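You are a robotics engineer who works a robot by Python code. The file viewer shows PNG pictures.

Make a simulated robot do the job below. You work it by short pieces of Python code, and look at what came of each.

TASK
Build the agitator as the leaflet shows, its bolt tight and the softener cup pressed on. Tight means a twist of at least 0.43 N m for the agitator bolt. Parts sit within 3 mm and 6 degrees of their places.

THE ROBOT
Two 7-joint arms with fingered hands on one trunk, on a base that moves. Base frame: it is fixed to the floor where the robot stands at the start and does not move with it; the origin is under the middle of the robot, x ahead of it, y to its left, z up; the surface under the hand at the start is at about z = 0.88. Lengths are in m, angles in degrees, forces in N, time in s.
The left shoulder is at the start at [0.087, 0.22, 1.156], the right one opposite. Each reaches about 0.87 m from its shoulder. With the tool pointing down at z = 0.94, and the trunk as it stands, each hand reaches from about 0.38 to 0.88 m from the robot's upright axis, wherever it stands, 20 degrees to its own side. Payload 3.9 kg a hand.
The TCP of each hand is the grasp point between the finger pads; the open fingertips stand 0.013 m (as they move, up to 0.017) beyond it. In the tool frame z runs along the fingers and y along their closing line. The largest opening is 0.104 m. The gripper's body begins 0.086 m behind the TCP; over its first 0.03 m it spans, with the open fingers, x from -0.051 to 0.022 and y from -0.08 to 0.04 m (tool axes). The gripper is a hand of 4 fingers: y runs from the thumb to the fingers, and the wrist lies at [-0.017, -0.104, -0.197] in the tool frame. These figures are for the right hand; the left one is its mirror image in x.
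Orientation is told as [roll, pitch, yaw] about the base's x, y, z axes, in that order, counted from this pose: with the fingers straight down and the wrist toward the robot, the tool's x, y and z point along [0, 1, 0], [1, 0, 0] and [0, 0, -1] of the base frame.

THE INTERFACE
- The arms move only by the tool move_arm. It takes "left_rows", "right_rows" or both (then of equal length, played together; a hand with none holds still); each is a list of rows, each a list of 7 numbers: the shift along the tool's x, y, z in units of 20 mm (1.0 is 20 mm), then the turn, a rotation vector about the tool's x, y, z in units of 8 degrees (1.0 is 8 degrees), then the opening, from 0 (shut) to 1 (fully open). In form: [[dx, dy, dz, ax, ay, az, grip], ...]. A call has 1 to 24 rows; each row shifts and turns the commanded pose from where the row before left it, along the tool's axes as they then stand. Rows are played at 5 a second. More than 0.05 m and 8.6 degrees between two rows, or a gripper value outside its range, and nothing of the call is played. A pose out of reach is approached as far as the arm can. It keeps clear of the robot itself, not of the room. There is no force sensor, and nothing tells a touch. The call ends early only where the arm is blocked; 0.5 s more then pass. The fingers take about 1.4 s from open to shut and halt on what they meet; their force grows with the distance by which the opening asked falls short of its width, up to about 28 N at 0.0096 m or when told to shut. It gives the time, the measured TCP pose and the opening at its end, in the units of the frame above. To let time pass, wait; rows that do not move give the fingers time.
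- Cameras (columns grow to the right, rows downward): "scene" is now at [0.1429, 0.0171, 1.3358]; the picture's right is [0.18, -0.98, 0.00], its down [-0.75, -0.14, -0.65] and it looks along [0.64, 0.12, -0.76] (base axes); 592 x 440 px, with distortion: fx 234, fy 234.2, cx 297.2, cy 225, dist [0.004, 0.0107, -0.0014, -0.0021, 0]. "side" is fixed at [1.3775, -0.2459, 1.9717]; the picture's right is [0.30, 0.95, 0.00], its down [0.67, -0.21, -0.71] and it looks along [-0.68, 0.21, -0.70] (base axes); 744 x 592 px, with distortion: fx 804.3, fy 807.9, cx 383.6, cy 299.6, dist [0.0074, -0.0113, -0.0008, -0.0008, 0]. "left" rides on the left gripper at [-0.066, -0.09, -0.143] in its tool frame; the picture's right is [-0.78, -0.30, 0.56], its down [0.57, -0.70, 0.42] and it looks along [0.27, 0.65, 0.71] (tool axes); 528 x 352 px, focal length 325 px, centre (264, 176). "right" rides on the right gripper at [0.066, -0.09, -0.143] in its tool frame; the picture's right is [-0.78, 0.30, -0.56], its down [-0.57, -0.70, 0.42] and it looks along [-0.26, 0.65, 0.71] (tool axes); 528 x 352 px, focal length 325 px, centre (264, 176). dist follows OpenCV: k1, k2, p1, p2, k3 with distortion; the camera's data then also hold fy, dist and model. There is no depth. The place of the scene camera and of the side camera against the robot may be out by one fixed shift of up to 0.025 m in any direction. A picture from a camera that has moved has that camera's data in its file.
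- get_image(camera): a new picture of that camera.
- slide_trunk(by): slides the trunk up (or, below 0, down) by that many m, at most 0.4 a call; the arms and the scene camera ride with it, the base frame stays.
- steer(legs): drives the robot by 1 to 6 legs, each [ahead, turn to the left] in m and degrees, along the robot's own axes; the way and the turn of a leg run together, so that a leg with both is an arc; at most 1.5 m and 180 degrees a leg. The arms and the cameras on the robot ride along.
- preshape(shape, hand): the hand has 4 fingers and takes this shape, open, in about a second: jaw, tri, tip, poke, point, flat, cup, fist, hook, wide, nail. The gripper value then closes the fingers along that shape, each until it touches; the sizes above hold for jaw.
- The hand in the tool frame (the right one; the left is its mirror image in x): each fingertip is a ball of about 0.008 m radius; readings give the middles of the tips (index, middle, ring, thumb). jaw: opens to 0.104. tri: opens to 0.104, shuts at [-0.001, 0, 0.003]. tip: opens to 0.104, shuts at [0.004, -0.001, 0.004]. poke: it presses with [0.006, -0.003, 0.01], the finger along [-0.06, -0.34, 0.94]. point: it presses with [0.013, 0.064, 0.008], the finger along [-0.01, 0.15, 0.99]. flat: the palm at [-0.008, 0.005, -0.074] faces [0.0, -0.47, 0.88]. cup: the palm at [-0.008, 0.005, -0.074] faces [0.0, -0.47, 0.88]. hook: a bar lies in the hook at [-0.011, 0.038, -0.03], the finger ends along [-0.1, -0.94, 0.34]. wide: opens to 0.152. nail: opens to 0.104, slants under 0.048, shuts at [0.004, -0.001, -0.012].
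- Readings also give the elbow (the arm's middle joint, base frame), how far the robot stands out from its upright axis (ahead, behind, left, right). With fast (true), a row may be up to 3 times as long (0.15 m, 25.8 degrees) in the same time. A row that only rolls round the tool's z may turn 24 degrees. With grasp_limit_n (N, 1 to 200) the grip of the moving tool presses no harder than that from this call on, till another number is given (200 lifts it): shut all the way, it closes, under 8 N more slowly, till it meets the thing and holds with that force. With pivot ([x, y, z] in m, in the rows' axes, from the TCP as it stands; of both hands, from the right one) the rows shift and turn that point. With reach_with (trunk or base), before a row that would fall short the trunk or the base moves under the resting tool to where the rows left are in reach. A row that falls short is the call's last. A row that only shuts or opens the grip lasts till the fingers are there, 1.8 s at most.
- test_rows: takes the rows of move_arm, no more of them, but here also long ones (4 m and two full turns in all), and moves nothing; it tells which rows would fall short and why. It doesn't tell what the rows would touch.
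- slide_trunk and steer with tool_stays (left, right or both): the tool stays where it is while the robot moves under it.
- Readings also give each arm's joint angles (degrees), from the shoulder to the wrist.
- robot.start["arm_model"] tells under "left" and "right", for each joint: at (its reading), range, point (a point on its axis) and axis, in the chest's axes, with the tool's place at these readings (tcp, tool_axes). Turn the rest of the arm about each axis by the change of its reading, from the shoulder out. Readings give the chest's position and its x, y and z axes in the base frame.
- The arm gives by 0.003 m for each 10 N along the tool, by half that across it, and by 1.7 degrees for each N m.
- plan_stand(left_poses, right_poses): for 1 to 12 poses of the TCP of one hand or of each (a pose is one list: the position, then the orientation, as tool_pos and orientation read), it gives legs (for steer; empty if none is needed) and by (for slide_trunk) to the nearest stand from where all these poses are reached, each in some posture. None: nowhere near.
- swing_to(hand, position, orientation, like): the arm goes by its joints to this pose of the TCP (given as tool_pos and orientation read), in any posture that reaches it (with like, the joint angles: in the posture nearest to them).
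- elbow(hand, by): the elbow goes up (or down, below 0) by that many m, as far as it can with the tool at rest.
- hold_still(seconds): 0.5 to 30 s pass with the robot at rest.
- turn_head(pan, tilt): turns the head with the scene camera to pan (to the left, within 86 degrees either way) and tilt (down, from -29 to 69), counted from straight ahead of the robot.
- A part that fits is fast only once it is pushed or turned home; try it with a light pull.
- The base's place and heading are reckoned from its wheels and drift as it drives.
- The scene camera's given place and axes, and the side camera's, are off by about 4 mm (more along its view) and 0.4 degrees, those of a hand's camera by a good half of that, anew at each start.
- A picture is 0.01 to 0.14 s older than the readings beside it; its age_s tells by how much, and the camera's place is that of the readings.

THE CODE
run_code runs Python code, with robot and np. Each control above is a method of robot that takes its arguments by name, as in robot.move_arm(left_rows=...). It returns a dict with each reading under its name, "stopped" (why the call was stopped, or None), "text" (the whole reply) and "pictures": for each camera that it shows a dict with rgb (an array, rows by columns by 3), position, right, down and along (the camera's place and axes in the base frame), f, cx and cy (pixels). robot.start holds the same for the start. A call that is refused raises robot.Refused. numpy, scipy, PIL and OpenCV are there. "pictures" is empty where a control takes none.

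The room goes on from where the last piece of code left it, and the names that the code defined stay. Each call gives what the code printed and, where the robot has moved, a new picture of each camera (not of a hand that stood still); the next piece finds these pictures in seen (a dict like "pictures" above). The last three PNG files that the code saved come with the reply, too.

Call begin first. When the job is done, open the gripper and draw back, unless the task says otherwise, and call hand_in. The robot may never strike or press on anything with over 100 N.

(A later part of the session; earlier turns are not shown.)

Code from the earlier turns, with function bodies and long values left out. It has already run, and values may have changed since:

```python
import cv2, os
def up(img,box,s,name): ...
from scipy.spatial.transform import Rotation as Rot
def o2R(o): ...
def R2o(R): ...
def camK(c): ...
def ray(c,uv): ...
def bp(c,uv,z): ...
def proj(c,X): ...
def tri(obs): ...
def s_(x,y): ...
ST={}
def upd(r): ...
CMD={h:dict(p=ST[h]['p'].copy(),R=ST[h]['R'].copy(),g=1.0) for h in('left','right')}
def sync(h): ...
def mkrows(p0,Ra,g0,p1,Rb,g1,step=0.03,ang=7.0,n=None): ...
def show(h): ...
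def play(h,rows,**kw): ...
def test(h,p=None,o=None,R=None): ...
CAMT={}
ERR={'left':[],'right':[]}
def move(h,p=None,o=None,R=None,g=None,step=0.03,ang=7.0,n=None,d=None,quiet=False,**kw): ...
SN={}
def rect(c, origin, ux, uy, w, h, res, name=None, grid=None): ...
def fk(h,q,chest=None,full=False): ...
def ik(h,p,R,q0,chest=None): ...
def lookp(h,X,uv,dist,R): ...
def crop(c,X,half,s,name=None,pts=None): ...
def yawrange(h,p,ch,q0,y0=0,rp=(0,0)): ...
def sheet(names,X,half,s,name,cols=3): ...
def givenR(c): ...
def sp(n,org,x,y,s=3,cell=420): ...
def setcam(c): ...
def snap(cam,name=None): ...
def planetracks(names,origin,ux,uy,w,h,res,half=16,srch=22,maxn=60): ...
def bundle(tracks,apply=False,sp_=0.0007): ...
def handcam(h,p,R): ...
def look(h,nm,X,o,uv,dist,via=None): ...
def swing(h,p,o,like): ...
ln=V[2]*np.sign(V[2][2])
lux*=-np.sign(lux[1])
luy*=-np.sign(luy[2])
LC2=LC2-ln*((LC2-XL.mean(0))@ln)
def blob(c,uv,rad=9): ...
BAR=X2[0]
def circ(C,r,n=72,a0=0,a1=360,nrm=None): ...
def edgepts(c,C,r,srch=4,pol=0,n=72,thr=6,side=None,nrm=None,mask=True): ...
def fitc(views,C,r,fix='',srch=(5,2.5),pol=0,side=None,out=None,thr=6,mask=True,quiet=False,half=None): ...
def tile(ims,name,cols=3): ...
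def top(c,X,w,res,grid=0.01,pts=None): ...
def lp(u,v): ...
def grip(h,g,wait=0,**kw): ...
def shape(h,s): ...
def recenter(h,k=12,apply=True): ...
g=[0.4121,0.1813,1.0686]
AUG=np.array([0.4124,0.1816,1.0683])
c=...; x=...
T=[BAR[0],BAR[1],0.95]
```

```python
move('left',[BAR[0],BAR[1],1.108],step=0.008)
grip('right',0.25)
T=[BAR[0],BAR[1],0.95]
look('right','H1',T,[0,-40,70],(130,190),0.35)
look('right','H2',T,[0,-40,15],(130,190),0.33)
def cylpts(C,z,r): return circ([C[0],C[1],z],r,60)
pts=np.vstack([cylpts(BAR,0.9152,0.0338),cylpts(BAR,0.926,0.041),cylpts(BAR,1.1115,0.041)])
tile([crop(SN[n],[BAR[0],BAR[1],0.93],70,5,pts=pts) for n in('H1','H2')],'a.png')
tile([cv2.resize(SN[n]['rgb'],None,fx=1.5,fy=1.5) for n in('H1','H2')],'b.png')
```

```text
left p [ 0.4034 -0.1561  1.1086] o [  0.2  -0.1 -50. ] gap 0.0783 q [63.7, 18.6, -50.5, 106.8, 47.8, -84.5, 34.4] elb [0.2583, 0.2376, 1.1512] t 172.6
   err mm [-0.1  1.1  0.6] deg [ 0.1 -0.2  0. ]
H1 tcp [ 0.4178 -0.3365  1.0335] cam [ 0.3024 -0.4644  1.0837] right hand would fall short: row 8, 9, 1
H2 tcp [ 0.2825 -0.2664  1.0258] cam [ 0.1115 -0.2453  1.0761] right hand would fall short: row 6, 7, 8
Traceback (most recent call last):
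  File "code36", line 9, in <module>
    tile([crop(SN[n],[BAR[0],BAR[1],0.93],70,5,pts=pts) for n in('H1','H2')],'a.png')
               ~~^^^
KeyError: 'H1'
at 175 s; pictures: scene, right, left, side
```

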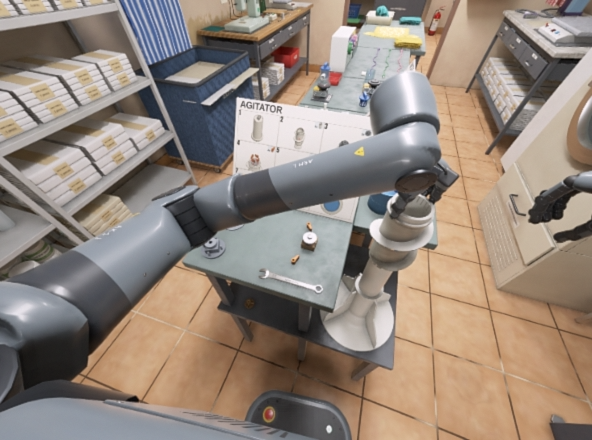

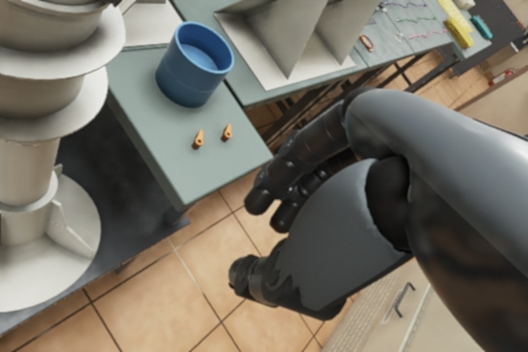

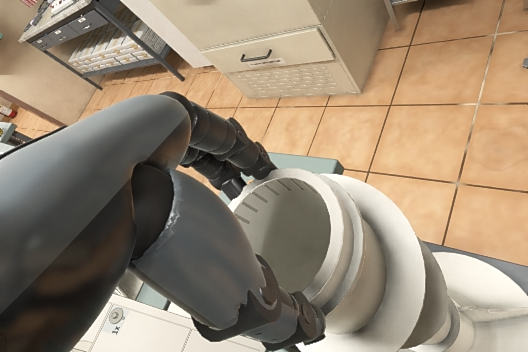

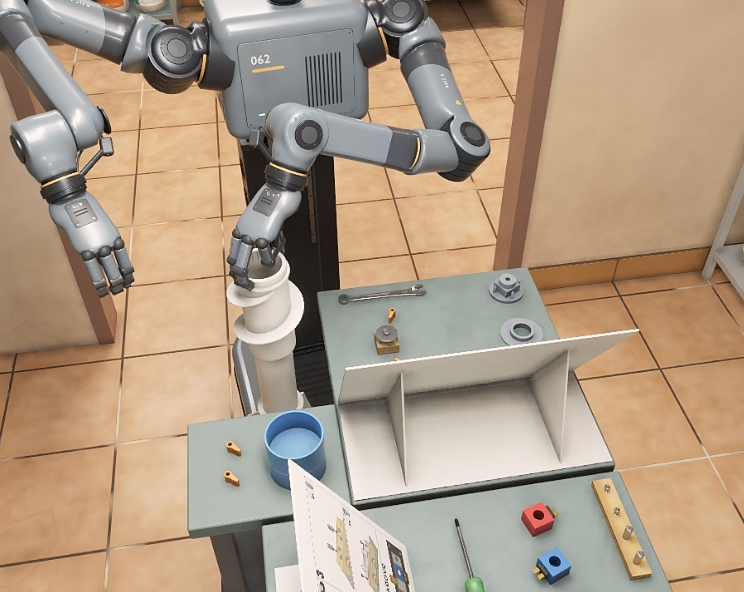

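```python
T=[BAR[0],BAR[1],0.93]
for o in([0,-15,80],[0,-15,60],[0,-15,10],[0,-10,25]):
    R=o2R(o);p=lookp('right',T,(200,70),0.30,R);print(o,p,p+R@CAMT['right']['p'],test('right',p,R=R))
```

```text
[0, -15, 80] [ 0.4625 -0.3183  0.942 ] [ 0.3773 -0.4287  1.055 ] every row is in reach
right fingertips at the last pose, as now bent (base frame): [[0.457, -0.296, 0.943], [0.477, -0.299, 0.943], [0.496, -0.304, 0.947], [0.459, -0.337, 0.933]]
[0, -15, 60] [ 0.4038 -0.3287  0.942 ] [ 0.2861 -0.4033  1.055 ] every row is in reach
right fingertips at the last pose, as now bent (base frame): [[0.406, -0.305, 0.943], [0.424, -0.315, 0.943], [0.44, -0.326, 0.947], [0.394, -0.345, 0.933]]
[0, -15, 10] [ 0.2723 -0.2677  0.942 ] [ 0.1395 -0.2255  1.055 ] every row is in reach
right fingertips at the last pose, as now bent (base frame): [[0.291, -0.255, 0.943], [0.295, -0.275, 0.943], [0.297, -0.295, 0.947], [0.253, -0.271, 0.933]]
[0, -10, 25] [ 0.3068 -0.2972  0.9549] [ 0.1769 -0.2864  1.0782] every row is in reach
right fingertips at the last pose, as now bent (base frame): [[0.322, -0.28, 0.954], [0.33, -0.298, 0.954], [0.338, -0.316, 0.958], [0.288, -0.305, 0.948]]
at 175 s; pictures: scene, side
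```

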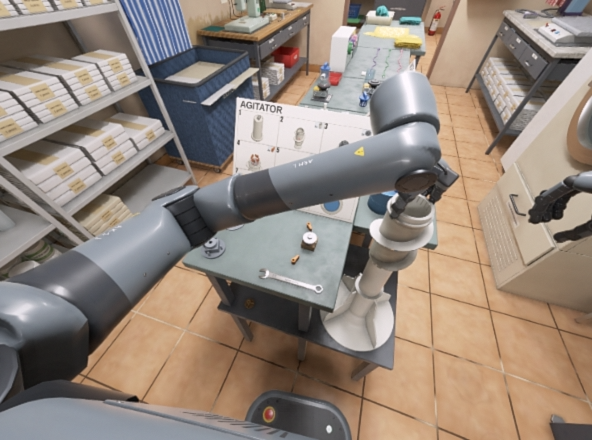

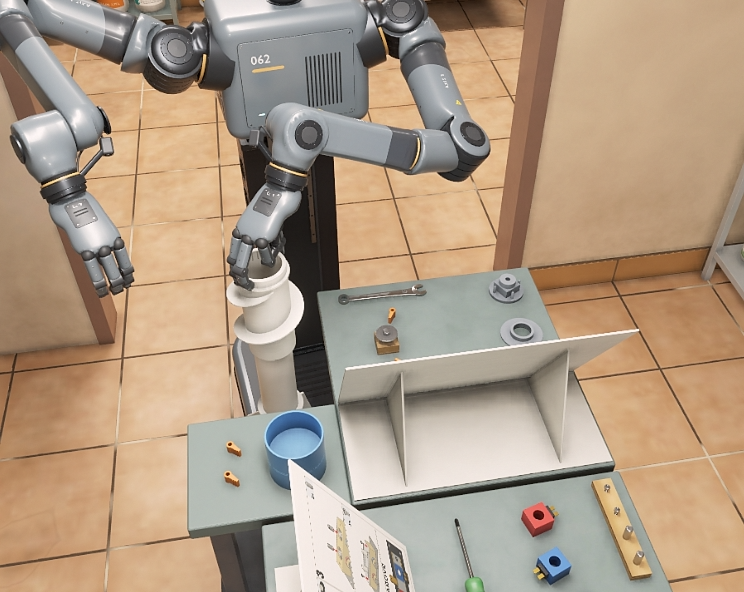

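```python
look('right','H1',T,[0,-15,75],(200,70),0.30)
look('right','H2',T,[0,-15,10],(200,70),0.30)
pts=np.vstack([cylpts(BAR,0.9152,0.0338),cylpts(BAR,0.926,0.041)])
tile([crop(SN[n],[BAR[0],BAR[1],0.93],70,5,pts=pts) for n in('H1','H2')],'a.png')
```

```text
H1 tcp [ 0.4482 -0.3228  0.942 ] cam [ 0.3538 -0.4253  1.055 ] every row is in reach
right fingertips a
H2 tcp [ 0.2723 -0.2677  0.942 ] cam [ 0.1395 -0.2255  1.055 ] every row is in reach
right fingertips a
at 182 s; pictures: scene, right, side, a.png
```

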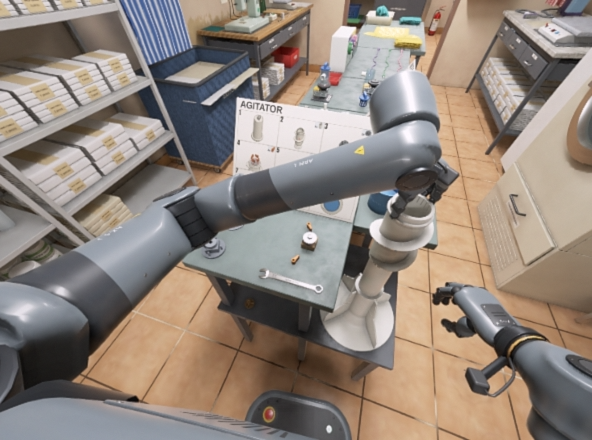

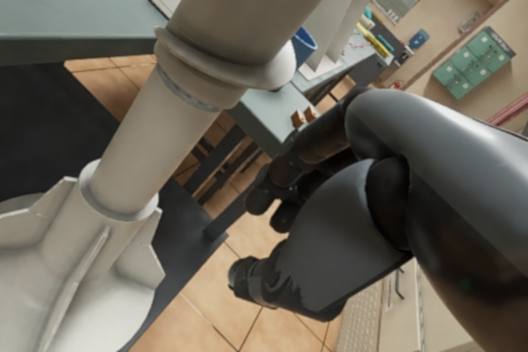

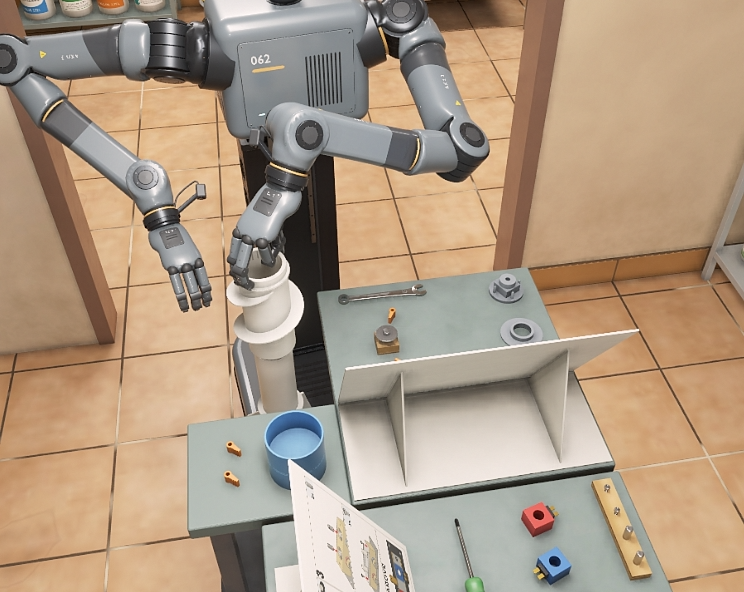

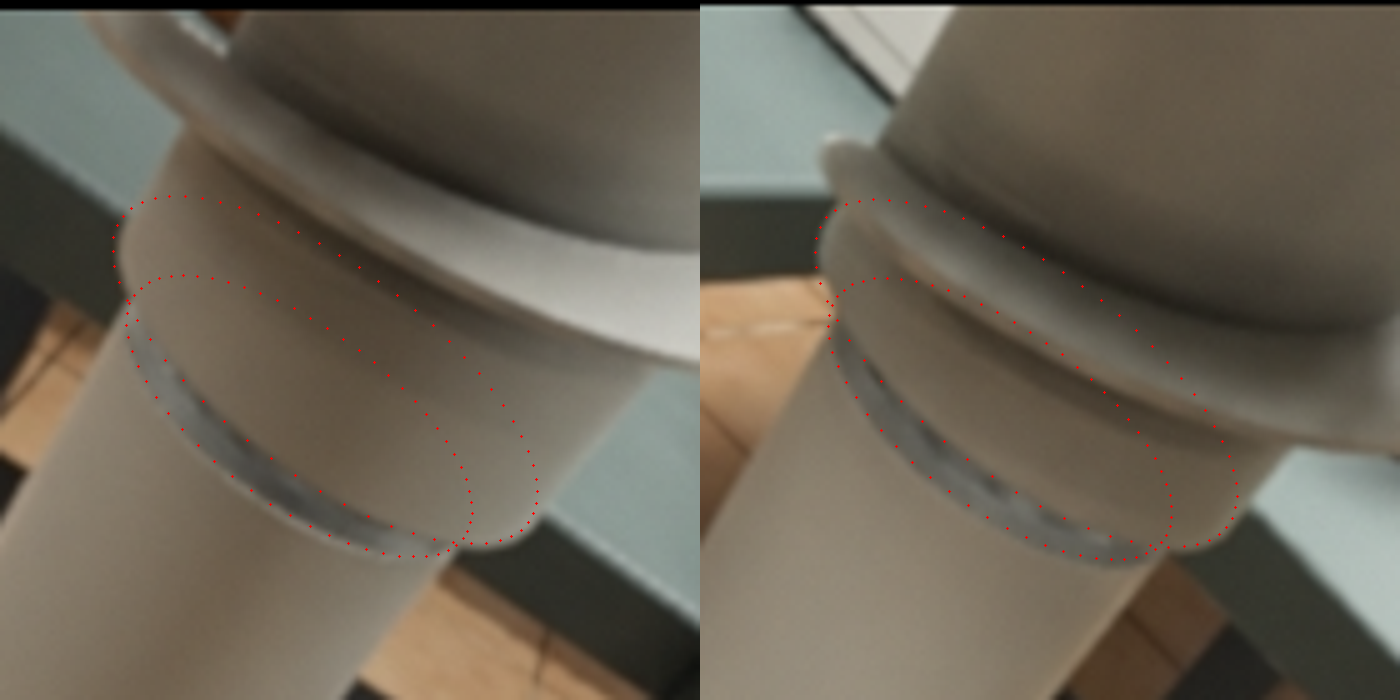

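```python
move('left',[BAR[0]-0.0003,BAR[1]+0.0003,1.083],step=0.003); print(ST['left']['tips'])
c=snap('left','G8'); x=fitc([c],[BAR[0]+0.001,BAR[1]-0.0015,1.087],0.0344,fix='r',pol=1,srch=(4,2)); print(c['mR'].T@(x[:3]-c['ep']))
c=SN['G7']; print(c['mR'].T@(np.array([0.413,0.1794,1.0818])-c['ep']))
c=snap('right','H3')
pts=np.vstack([cylpts(BAR,0.901,0.041)])
crop(c,[BAR[0],BAR[1],0.93],70,5,'a.png',pts=pts);
```

```text
left p [ 0.4054 -0.1559  1.0827] o [ -0.1   0.2 -50. ] gap 0.0782 q [61.0, 18.4, -52.2, 106.4, 45.8, -82.5, 33.9] elb [0.2484, 0.2385, 1.1395] t 183.9
   err mm [ 2.2  1.  -0.3] deg [0.1 0.2 0. ]
[[-0.0114  0.0455  0.0041]
 [ 0.0107  0.0447  0.0044]
 [ 0.0297 -0.0048 -0.065 ]
 [-0.0003 -0.0435  0.0038]]
circle [ 0.4051 -0.159   1.0862  0.0344] n 28 med 0.04
[-0.001   0.003  -0.0036]
[-0.0007  0.0026 -0.0043]
a.png origin 130 -1 scale 5
at 184 s; pictures: scene, left, side, a.png
```

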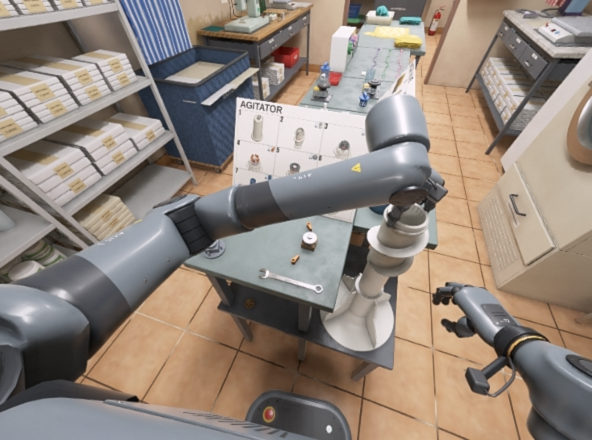

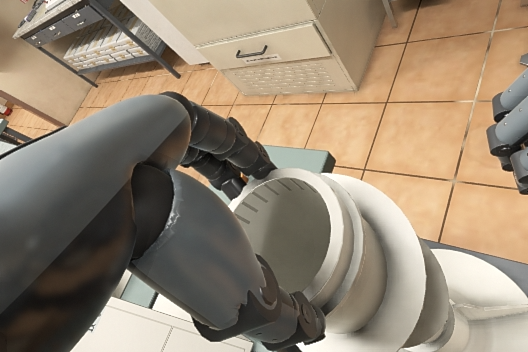

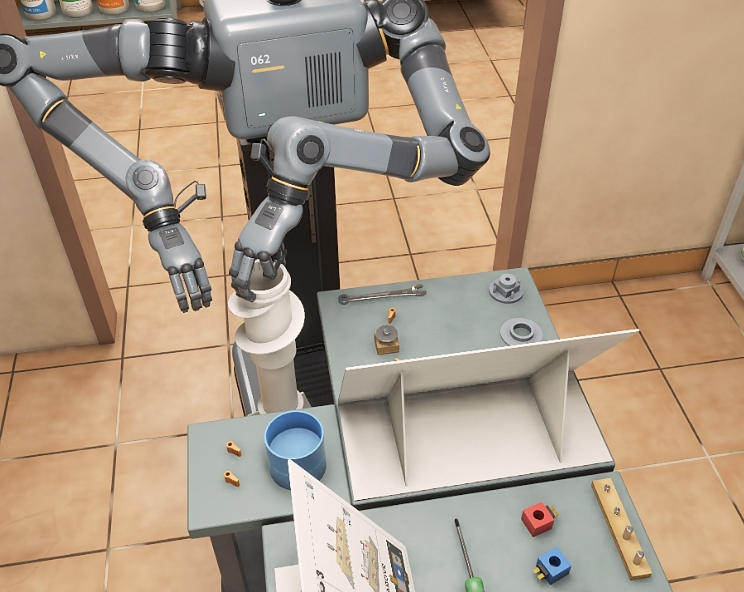

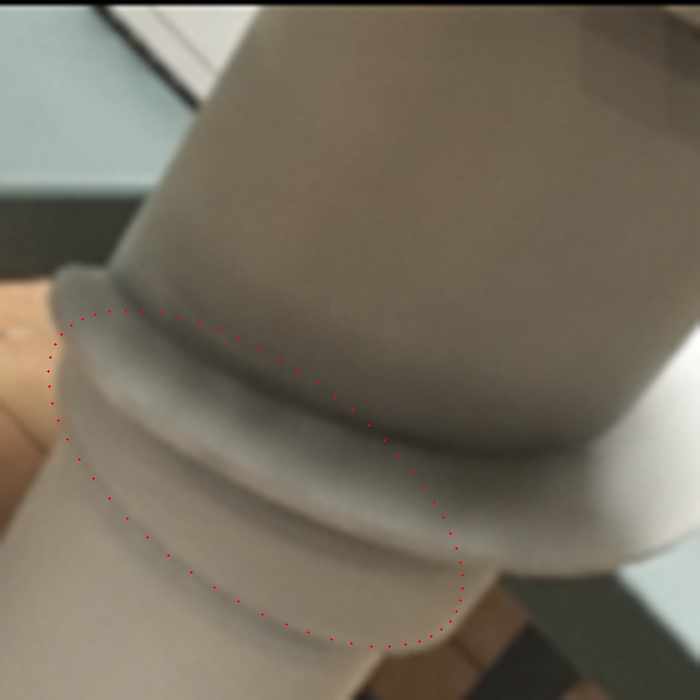

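```python
def augtop(n):
    c=snap('left',n); g=c['ep']+c['mR']@np.array([-0.001,0.003,-0.0038])
    x=fitc([c],g,0.0344,fix='r',pol=1,srch=(4,2),quiet=True); t=c['mR'].T@(x[:3]-c['ep']); print(x[:3],'tool',t); return t
for z,f in[(1.04,0.6),(0.99,1),(0.95,1),(0.939,1)]:
    move('left',[BAR[0]-0.0015*f,BAR[1]+0.0022*f,z],step=0.006,quiet=True); t=augtop('G9')
    if t[2]<-0.006: print('slipped');break
show('left')
c=snap('right','H4'); crop(c,[BAR[0],BAR[1],0.76],70,5,'a.png',pts=cylpts(BAR,0.753,0.0438));
```

```text
left p [ 0.4068 -0.1561  1.0411] o [ -0.1   0.2 -50. ] gap 0.0775 q [57.2, 18.7, -55.6, 105.7, 42.1, -78.4, 33.5] elb [0.2392, 0.2468, 1.1222] t 186.0
   err mm [ 4.2 -0.2  1.1] deg [0.1 0.2 0. ]
[ 0.4044 -0.1583  1.044 ] tool [-0.001   0.0029 -0.0039]
[ 0.4027 -0.1582  0.9933] tool [-0.0013  0.0026 -0.0042]
[ 0.4031 -0.1575  0.9541] tool [-0.0015  0.0022 -0.0046]
[ 0.4026 -0.1577  0.9426] tool [-0.0016  0.0022 -0.0044]
left p [ 0.4039 -0.1546  0.9382] o [ -0.1   0.1 -50. ] gap 0.0777 q [48.9, 18.3, -63.3, 100.1, 33.3, -67.2, 32.5] elb [0.2113, 0.2533, 1.0782] t 191.1
a.png origin 53 113 scale 5
at 191 s; pictures: scene, left, side, a.png
```

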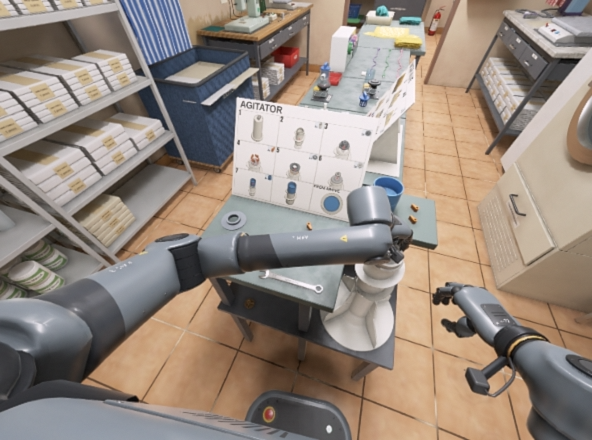

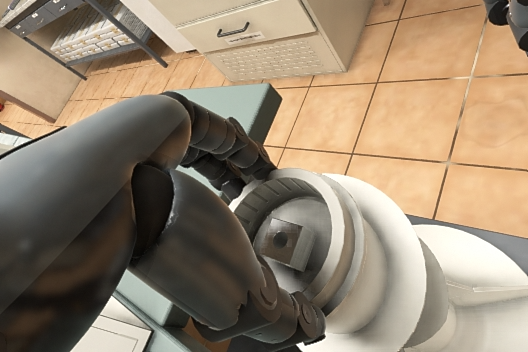

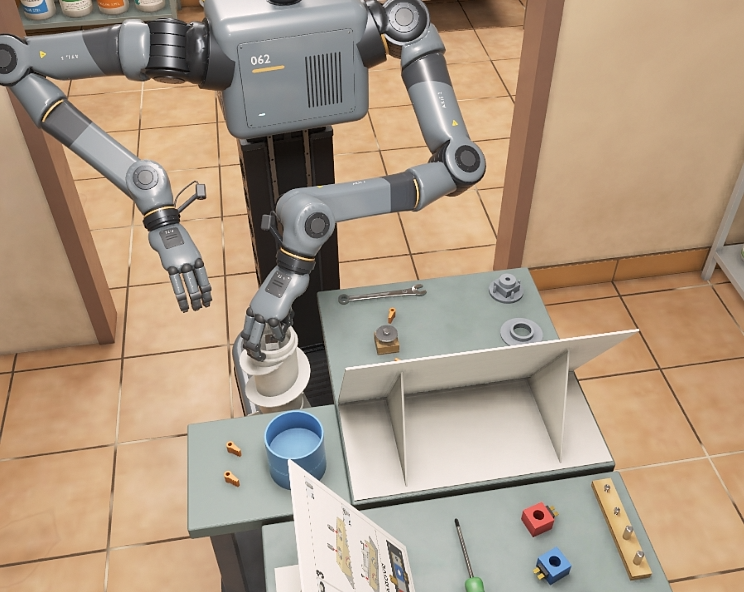

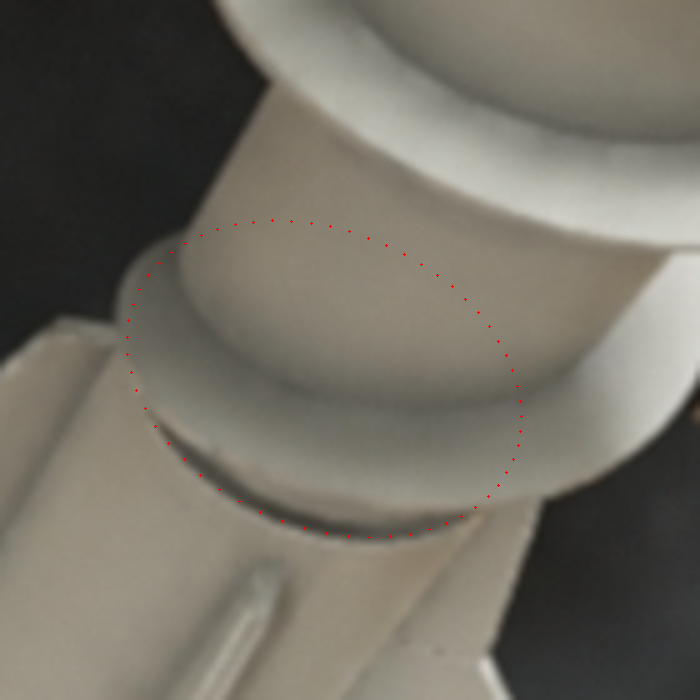

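```python
off=np.array([-0.0012,0.0024,0])
def at_axis(yaw,z,off=off): 
    R=o2R([0,0,yaw]); return np.array([BAR[0],BAR[1],z])-R@off
print(test('left',at_axis(15,0.939),o=[0,0,15]))
move('right',[0.32,-0.36,1.02],o=[0,0,25],quiet=True)
for y in(-30,-10,10): move('left',at_axis(y,0.939),o=[0,0,y],ang=5,quiet=True)
move('left',at_axis(10,0.9335),step=0.002); augtop('G10')
move('left',g=0.78,n=2,quiet=True);move('left',g=1.0,n=3,quiet=True)
move('left',d=[0,0,0.06],step=0.015)
look('left','A1',[BAR[0],BAR[1],0.937],[0,0,-10],(430,250),0.24)
look('left','A2',[BAR[0],BAR[1],0.937],[0,0,-80],(430,250),0.24)
x=fitc(['A1','A2'],[BAR[0],BAR[1],0.9386],0.0344,pol=1,srch=(4,2))
tile([top(n,np.array([BAR[0],BAR[1],0.9386-0.028]),0.16,0.00025,grid=0.02) for n in('A1','A2')],'a.png')
```

```text
every row is in reach
left fingertips at the last pose, as now bent (base frame): [[0.449, -0.155, 0.935], [0.443, -0.134, 0.935], [0.39, -0.129, 1.003], [0.361, -0.168, 0.935]]
left p [ 0.4022 -0.1564  0.9364] o [-0.2 -0.1  9.7] gap 0.0767 q [46.1, -0.5, -65.0, 87.1, 4.4, -99.5, 85.6] elb [0.1849, 0.1625, 1.0574] t 197.9
   err mm [1.3 0.  2.9] deg [-0.2 -0.1 -0.3]
[ 0.403  -0.1578  0.9378] tool [-0.002   0.0019 -0.0039]
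left p [ 0.4045 -0.1547  0.9932] o [-0.3  0.   9.9] gap 0.1016 q [52.1, 0.3, -62.0, 91.6, 9.8, -106.1, 85.0] elb [0.2043, 0.1606, 1.0813] t 202.3
   err mm [ 3.6  1.7 -0.3] deg [-0.3 -0.1 -0.1]
A1 tcp [ 0.43   -0.0981  1.0221] cam [ 0.3333 -0.1448  1.1662] every row is in reach
left fingertips at
A2 tcp [ 0.4682 -0.1619  1.0221] cam [ 0.3911 -0.087   1.1662] every row is in reach
left fingertips at
circle [ 0.4029 -0.1591  0.9348  0.035 ] n 136 med 0.27
at 207 s; pictures: scene, right, left, side, a.png
```

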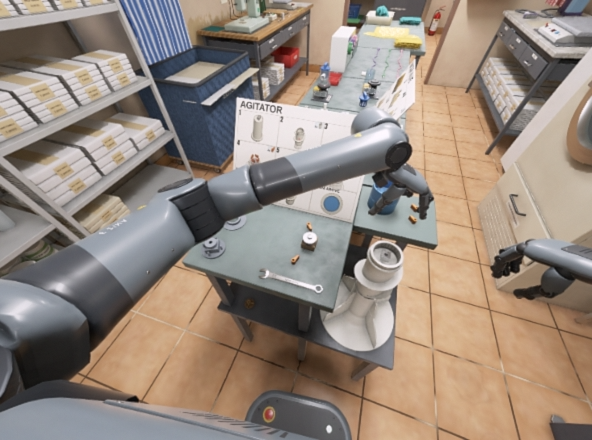

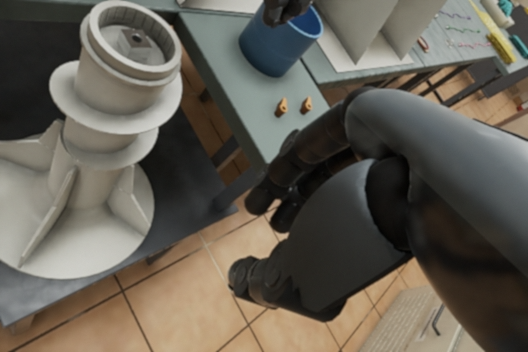

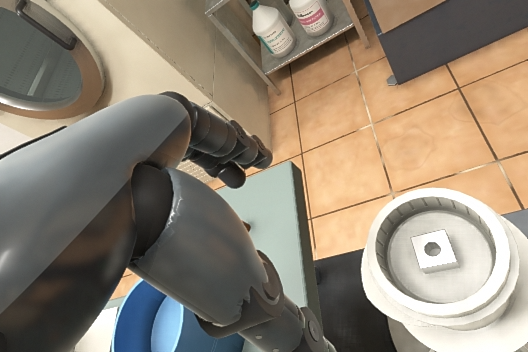

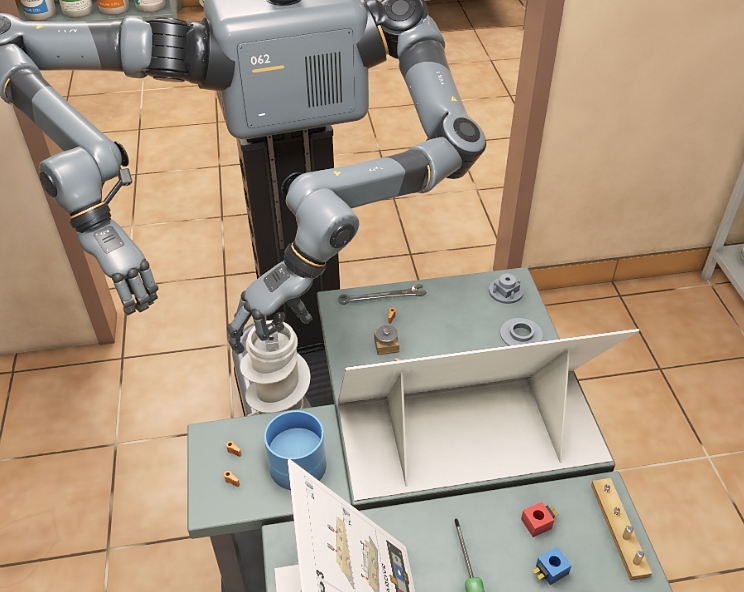

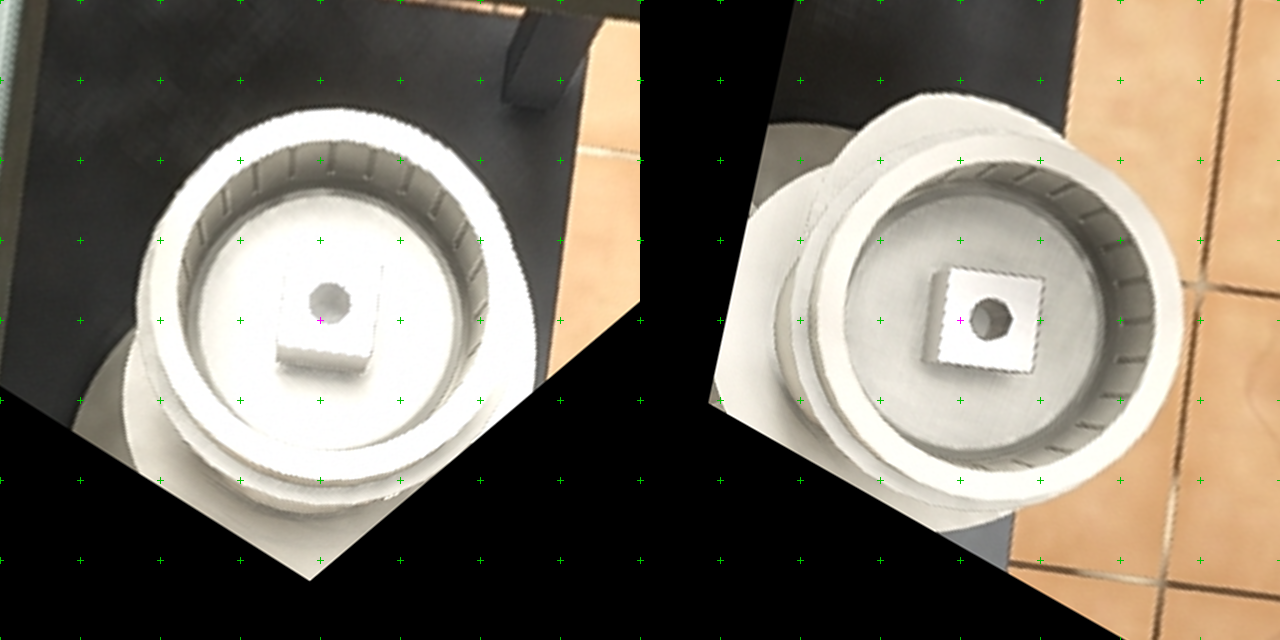

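```python
off=np.array([-0.0005,0.0015,0])
move('left',at_axis(-90,0.99,off),o=[0,0,-90],quiet=True)
move('left',at_axis(-90,0.9345,off),step=0.01)
move('left',g=0.85,n=2,quiet=True); move('left',g=0.74,n=3,quiet=True); grip('left',0.68,1); print(ST['left']['gap'])
move('left',d=[0,0,0.0015],quiet=True)
for y in(-70,-50,-30,-10,15): move('left',at_axis(y,0.936,off),o=[0,0,y],ang=5,quiet=True)
move('left',at_axis(15,0.9335,off),step=0.002); augtop('G10')
move('left',g=0.78,n=2,quiet=True);move('left',g=1.0,n=3,quiet=True)
move('left',d=[0,0,0.06],step=0.015,quiet=True)
look('left','A1',[BAR[0],BAR[1],0.937],[0,0,-35],(400,220),0.26)
look('left','A2',[BAR[0],BAR[1],0.937],[0,0,-90],(400,220),0.26)
move('left',[0.40,0.10,1.08],o=[0,0,-50],quiet=True)
look('right','A3',[BAR[0],BAR[1],0.937],[0,0,10],(130,220),0.26)
look('right','A4',[BAR[0],BAR[1],0.937],[0,0,85],(130,220),0.26)
x=fitc(['A1','A2','A3','A4'],[BAR[0],BAR[1],0.9386],0.0348,pol=1,srch=(4,2),side='far')
tile([top(n,np.array([BAR[0],BAR[1],0.9386-0.024]),0.16,0.0003,grid=0.02) for n in('A1','A2','A3','A4')],'a.png',2)
```

```text
left p [ 0.4072 -0.1556  0.9348] o [ -0.2  -0.1 -89.9] gap 0.1016 q [57.1, 19.4, -60.3, 89.5, 71.4, -61.7, -20.0] elb [0.24, 0.2471, 1.1169] t 209.5
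   err mm [3.2 0.1 0.3] deg [-0.1  0.2  0.1]
0.0738
left p [ 0.4061 -0.154   0.9346] o [-0.1  0.  -9.8] gap 0.0758 q [45.2, 6.5, -64.8, 94.2, 9.2, -88.5, 69.7] elb [0.1952, 0.2001, 1.0545] t 218.5
   err mm [ 4.   2.5 -1.4] deg [-0.1  0.   0.2]
left p [ 0.4041 -0.1549  0.9351] o [ 0.   0.  15.2] gap 0.0763 q [48.3, -1.3, -66.1, 84.8, 6.4, -102.1, 91.4] elb [0.1895, 0.1572, 1.0607] t 220.6
   err mm [2.2 2.2 1.6] deg [0.  0.  0.2]
[ 0.4029 -0.1592  0.9387] tool [-0.0033  0.0002 -0.005 ]
A1 tcp [ 0.4242 -0.1004  1.0317] cam [ 0.3167 -0.1019  1.1758] every row is in reach
left fingertips at
left p [ 0.4276 -0.1007  1.0338] o [  0.   0. -35.] gap 0.1024 q [56.6, 27.6, -58.1, 110.8, 38.1, -79.6, 48.1] elb [0.2387, 0.2872, 1.1291] t 226.7
   err mm [ 3.4 -0.3  2.1] deg [0. 0. 0.]
A2 tcp [ 0.4619 -0.1415  1.0317] cam [ 0.399  -0.0544  1.1758] every row is in reach
left fingertips at
A3 tcp [ 0.4001 -0.2182  1.0342] cam [ 0.3002 -0.1701  1.1753] every row is in reach
right fingertips a
A4 tcp [ 0.4615 -0.1763  1.0342] cam [ 0.3892 -0.2603  1.1753] right hand would fall short: row 11, 12 
Traceback (most recent call last):
  File "code42", line 16, in <module>
    x=fitc(['A1','A2','A3','A4'],[BAR[0],BAR[1],0.9386],0.0348,pol=1,srch=(4,2),side='far')
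  File "code25", line 30, in fitc
    views=[SN[v] if isinstance(v,str) else v for v in views]
           ~~^^^
KeyError: 'A4'
at 234 s; pictures: scene, right, left, side
```

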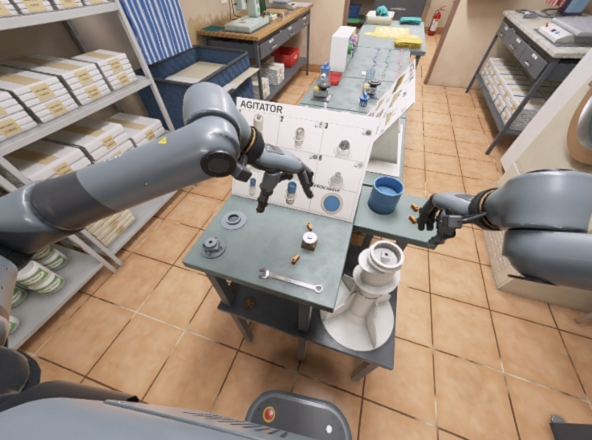

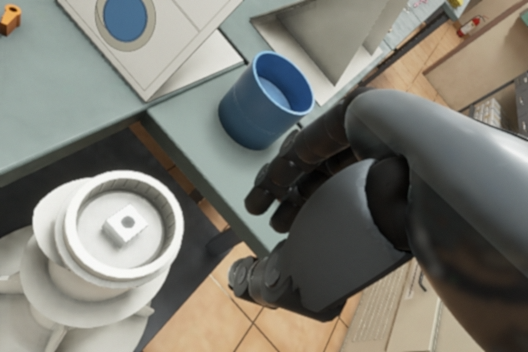

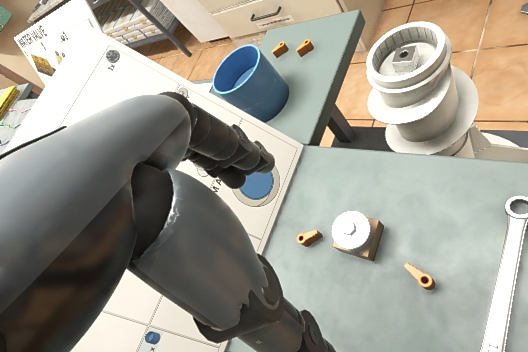

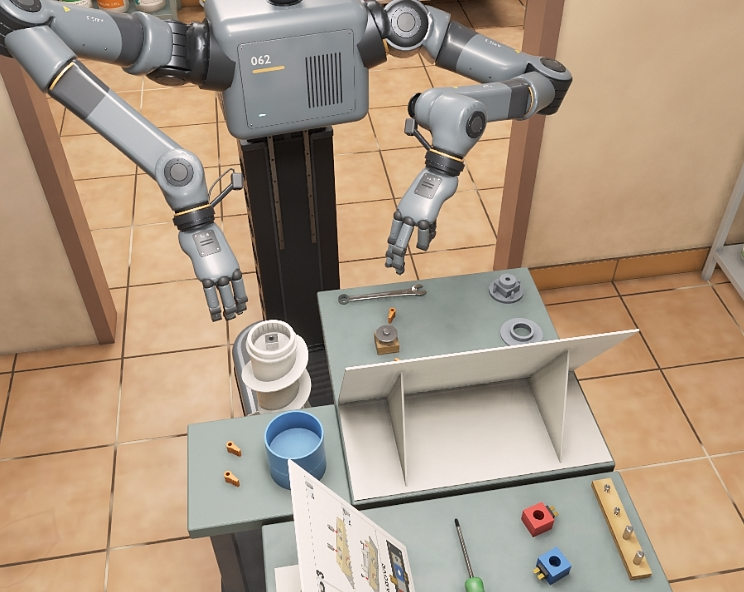

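```python
PV={'left':4.0,'right':1.0}
def move(h,p=None,o=None,R=None,g=None,step=0.03,ang=7.0,n=None,d=None,quiet=True,learn=True,**kw):
    c=CMD[h]; p=c['p'].copy() if p is None else np.array(p,float)
    if d is not None: p=p+np.array(d,float)
    R=(c['R'] if o is None else o2R(o)) if R is None else R
    g=c['g'] if g is None else g
    rows=mkrows(c['p'],c['R'],c['g'],p,R,g,step,ang,n)
    dist=np.linalg.norm(p-c['p']); an=np.degrees(np.linalg.norm(Rot.from_matrix(R@c['R'].T).as_rotvec()))
    r=play(h,rows,**kw)
    c['p']=p;c['R']=R;c['g']=g
    e=ST[h]['p']-p; ea=np.degrees(Rot.from_matrix(ST[h]['R']@R.T).as_rotvec())
    ERR[h].append(np.r_[e*1000,ea])
    if not quiet or np.linalg.norm(e)>0.0045:
        show(h); print('   err mm',(e*1000).round(1),'deg',ea.round(1))
    if r['stopped'] or 'short' in r['text']:
        print(r['text']); raise RuntimeError('stopped/short')
    if learn and (dist>0.008 or an>5):
        PV[h]+=(dist*3)**2+0.01; k=PV[h]/(PV[h]+1.3); PV[h]*=(1-k)
        c['p']=c['p']+k*e
        c['R']=Rot.from_rotvec(np.radians(ea)*0.1).as_matrix()@c['R']
    return r
recenter('left',10); PV['left']=0.3
show('right');show('left')
x=fitc(['A1','A2','A3'],[BAR[0],BAR[1],0.9386],0.0348,pol=1,srch=(4,2),side='far')
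tile([top(n,np.array([BAR[0],BAR[1],0.9386-0.024]),0.16,0.0003,grid=0.02) for n in('A1','A2','A3')],'a.png',3)
```

```text
left mean err [ 2.17  1.27  0.7  -0.03  0.06  0.1 ] 10
right p [ 0.4004 -0.2174  1.0365] o [-0.3 -0.2 10.1] gap 0.0252 q [-45.8, 129.9, 30.6, 134.3, 51.9, -33.3, 80.0] elb [0.0592, -0.4493, 1.3998] t 233.9
left p [0.4009 0.1014 1.0807] o [  0.1  -0.1 -50.4] gap 0.1024 q [39.7, 64.1, -32.6, 131.4, 71.5, -70.4, 16.5] elb [0.1337, 0.4554, 1.1763] t 233.9
circle [ 0.4016 -0.1577  0.9373  0.0346] n 113 med 0.19
at 234 s; pictures: a.png
```

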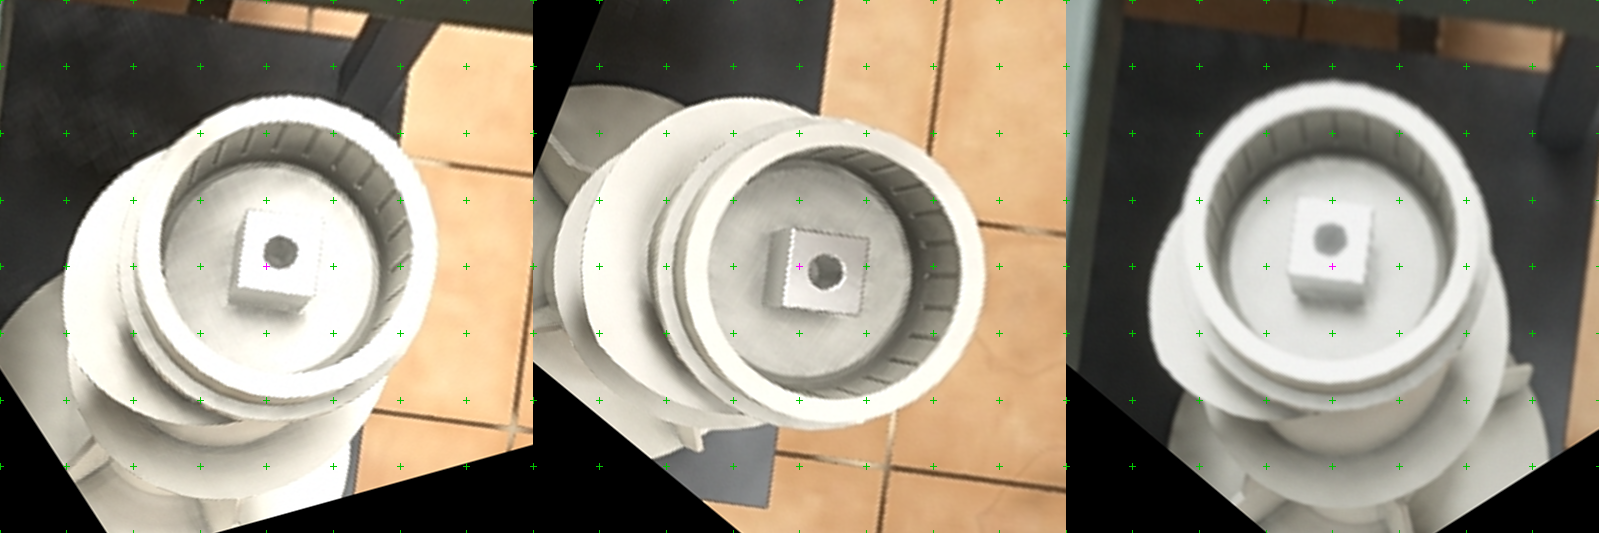

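```python
move('right',[0.40,-0.36,1.12],o=[0,0,30])
q,e=ik('right',np.array([0.42,-0.36,1.12]),o2R([0,0,30]),[20,60,10,110,85,-90,0]); print(q,e)
swing('right',np.array([0.42,-0.36,1.12]),[0,0,30],q)
shape('left','jaw');grip('left',0.2)
P4=lp(-0.138,0.02)
for o in([0,-40,-10],[0,-50,-10]):
    R=o2R(o);p=lookp('left',P4,(420,200),0.21,R);print(o,p,'cam',p+R@CAMT['left']['p'],'clear',[(round((p+R@np.array(t)-LC2)@ln,3)) for t in[(0,0.03,0.013),(0.045,0.03,0.01),(0,-0.03,0.013),(0,0.06,-0.03)]],test('left',p,R=R))
```

```text
[ 12.5311  61.8812  13.2923 118.8952  76.9313 -87.8355  -1.9077] 0.00015020566547770478
right p [ 0.4193 -0.3586  1.1206] o [-0.2 -0.2 30.1] gap 0.0252 q [10.4, 65.6, 12.7, 119.2, 79.2, -83.8, -1.5] elb [0.0332, -0.4889, 1.1461] t 237.8
None [-0.7  1.4  0.6]
[0, -40, -10] [0.6252 0.3392 1.0332] cam [0.4573 0.3049 1.0876] clear [np.float64(0.018), np.float64(0.019), np.float64(0.039), np.float64(0.049)] every row is in reach
left fingertips at the last pose, as now bent (base frame): [[0.64, 0.328, 1.042], [0.644, 0.347, 1.042], [0.645, 0.367, 1.044], [0.613, 0.341, 1.019]]
[0, -50, -10] [0.6194 0.3402 1.0275] cam [0.4446 0.3072 1.0534] clear [np.float64(0.025), np.float64(0.026), np.float64(0.036), np.float64(0.062)] every row is in reach
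left fingertips at the last pose, as now bent (base frame): [[0.633, 0.33, 1.039], [0.636, 0.348, 1.039], [0.637, 0.368, 1.041], [0.61, 0.342, 1.011]]
at 241 s; pictures: scene, right, left, side
```

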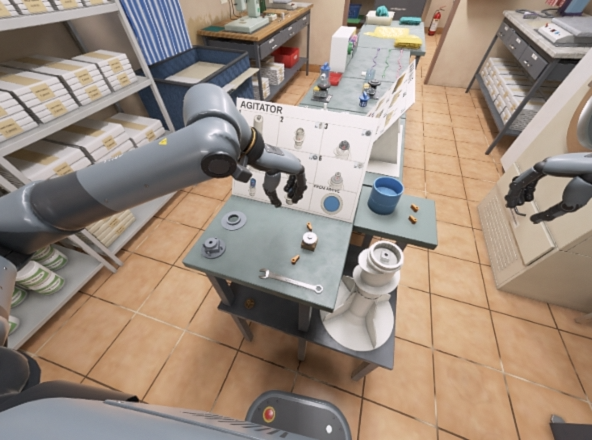

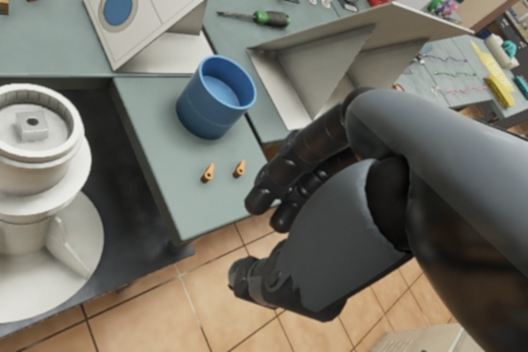

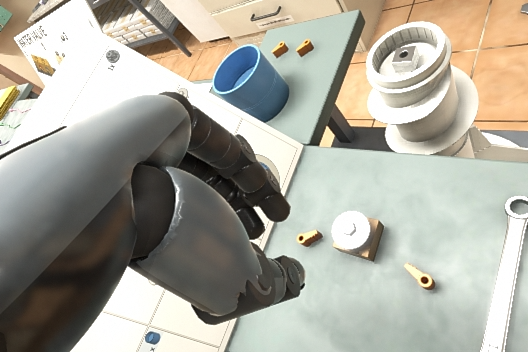

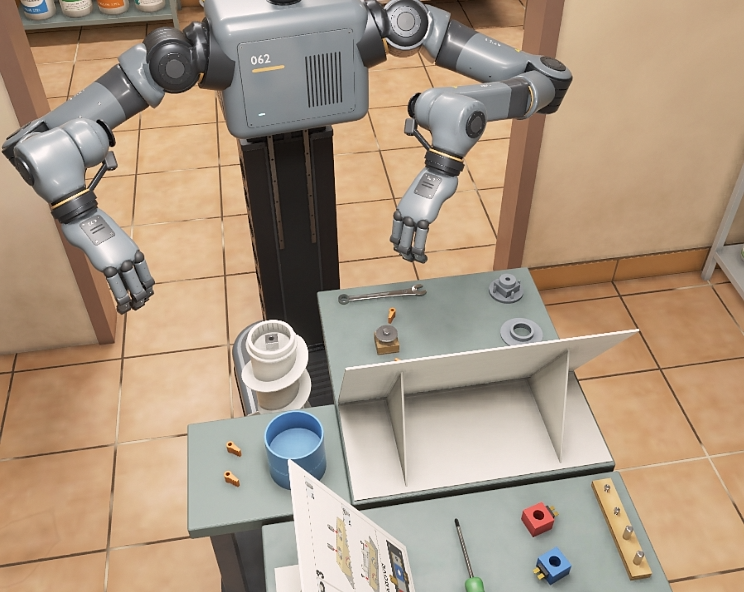

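```python
R=o2R([0,-50,-10]);p=lookp('left',P4,(420,200),0.21,R)
move('left',p+[-0.08,0,0.04],R=R)
move('left',p,step=0.015,quiet=False);robot.hold_still(seconds=0.5);snap('left','P4a')
move('left',p+lux*0.0103+ln*0.001,step=0.015);robot.hold_still(seconds=0.5);snap('left','P4b')
move('left',p+lux*0.138+ln*0.002,step=0.02);robot.hold_still(seconds=0.5);snap('left','P5a')
move('left',d=[-0.1,0,0.04])
tile([rect(SN['P4a'],P4,lux,luy,0.06,0.06,0.00008),rect(SN['P4b'],P4,lux,luy,0.06,0.06,0.00008)],'a.png')
tile([rect(SN['P5a'],lp(0,0.02),lux,luy,0.06,0.06,0.00008),rect(SN['P4b'],lp(-0.08,-0.015),lux,luy,0.03,0.03,0.00004)],'b.png')
```

```text
left p [0.6178 0.3404 1.0266] o [ -0.1 -50.1  -9.9] gap 0.0207 q [12.1, 38.9, -10.2, 92.4, 21.9, -10.3, 18.7] elb [0.0582, 0.3958, 1.0329] t 245.0
   err mm [-1.6  0.2 -0.9] deg [-0.1 -0.1  0. ]
at 251 s; pictures: scene, left, side, a.png, b.png
```

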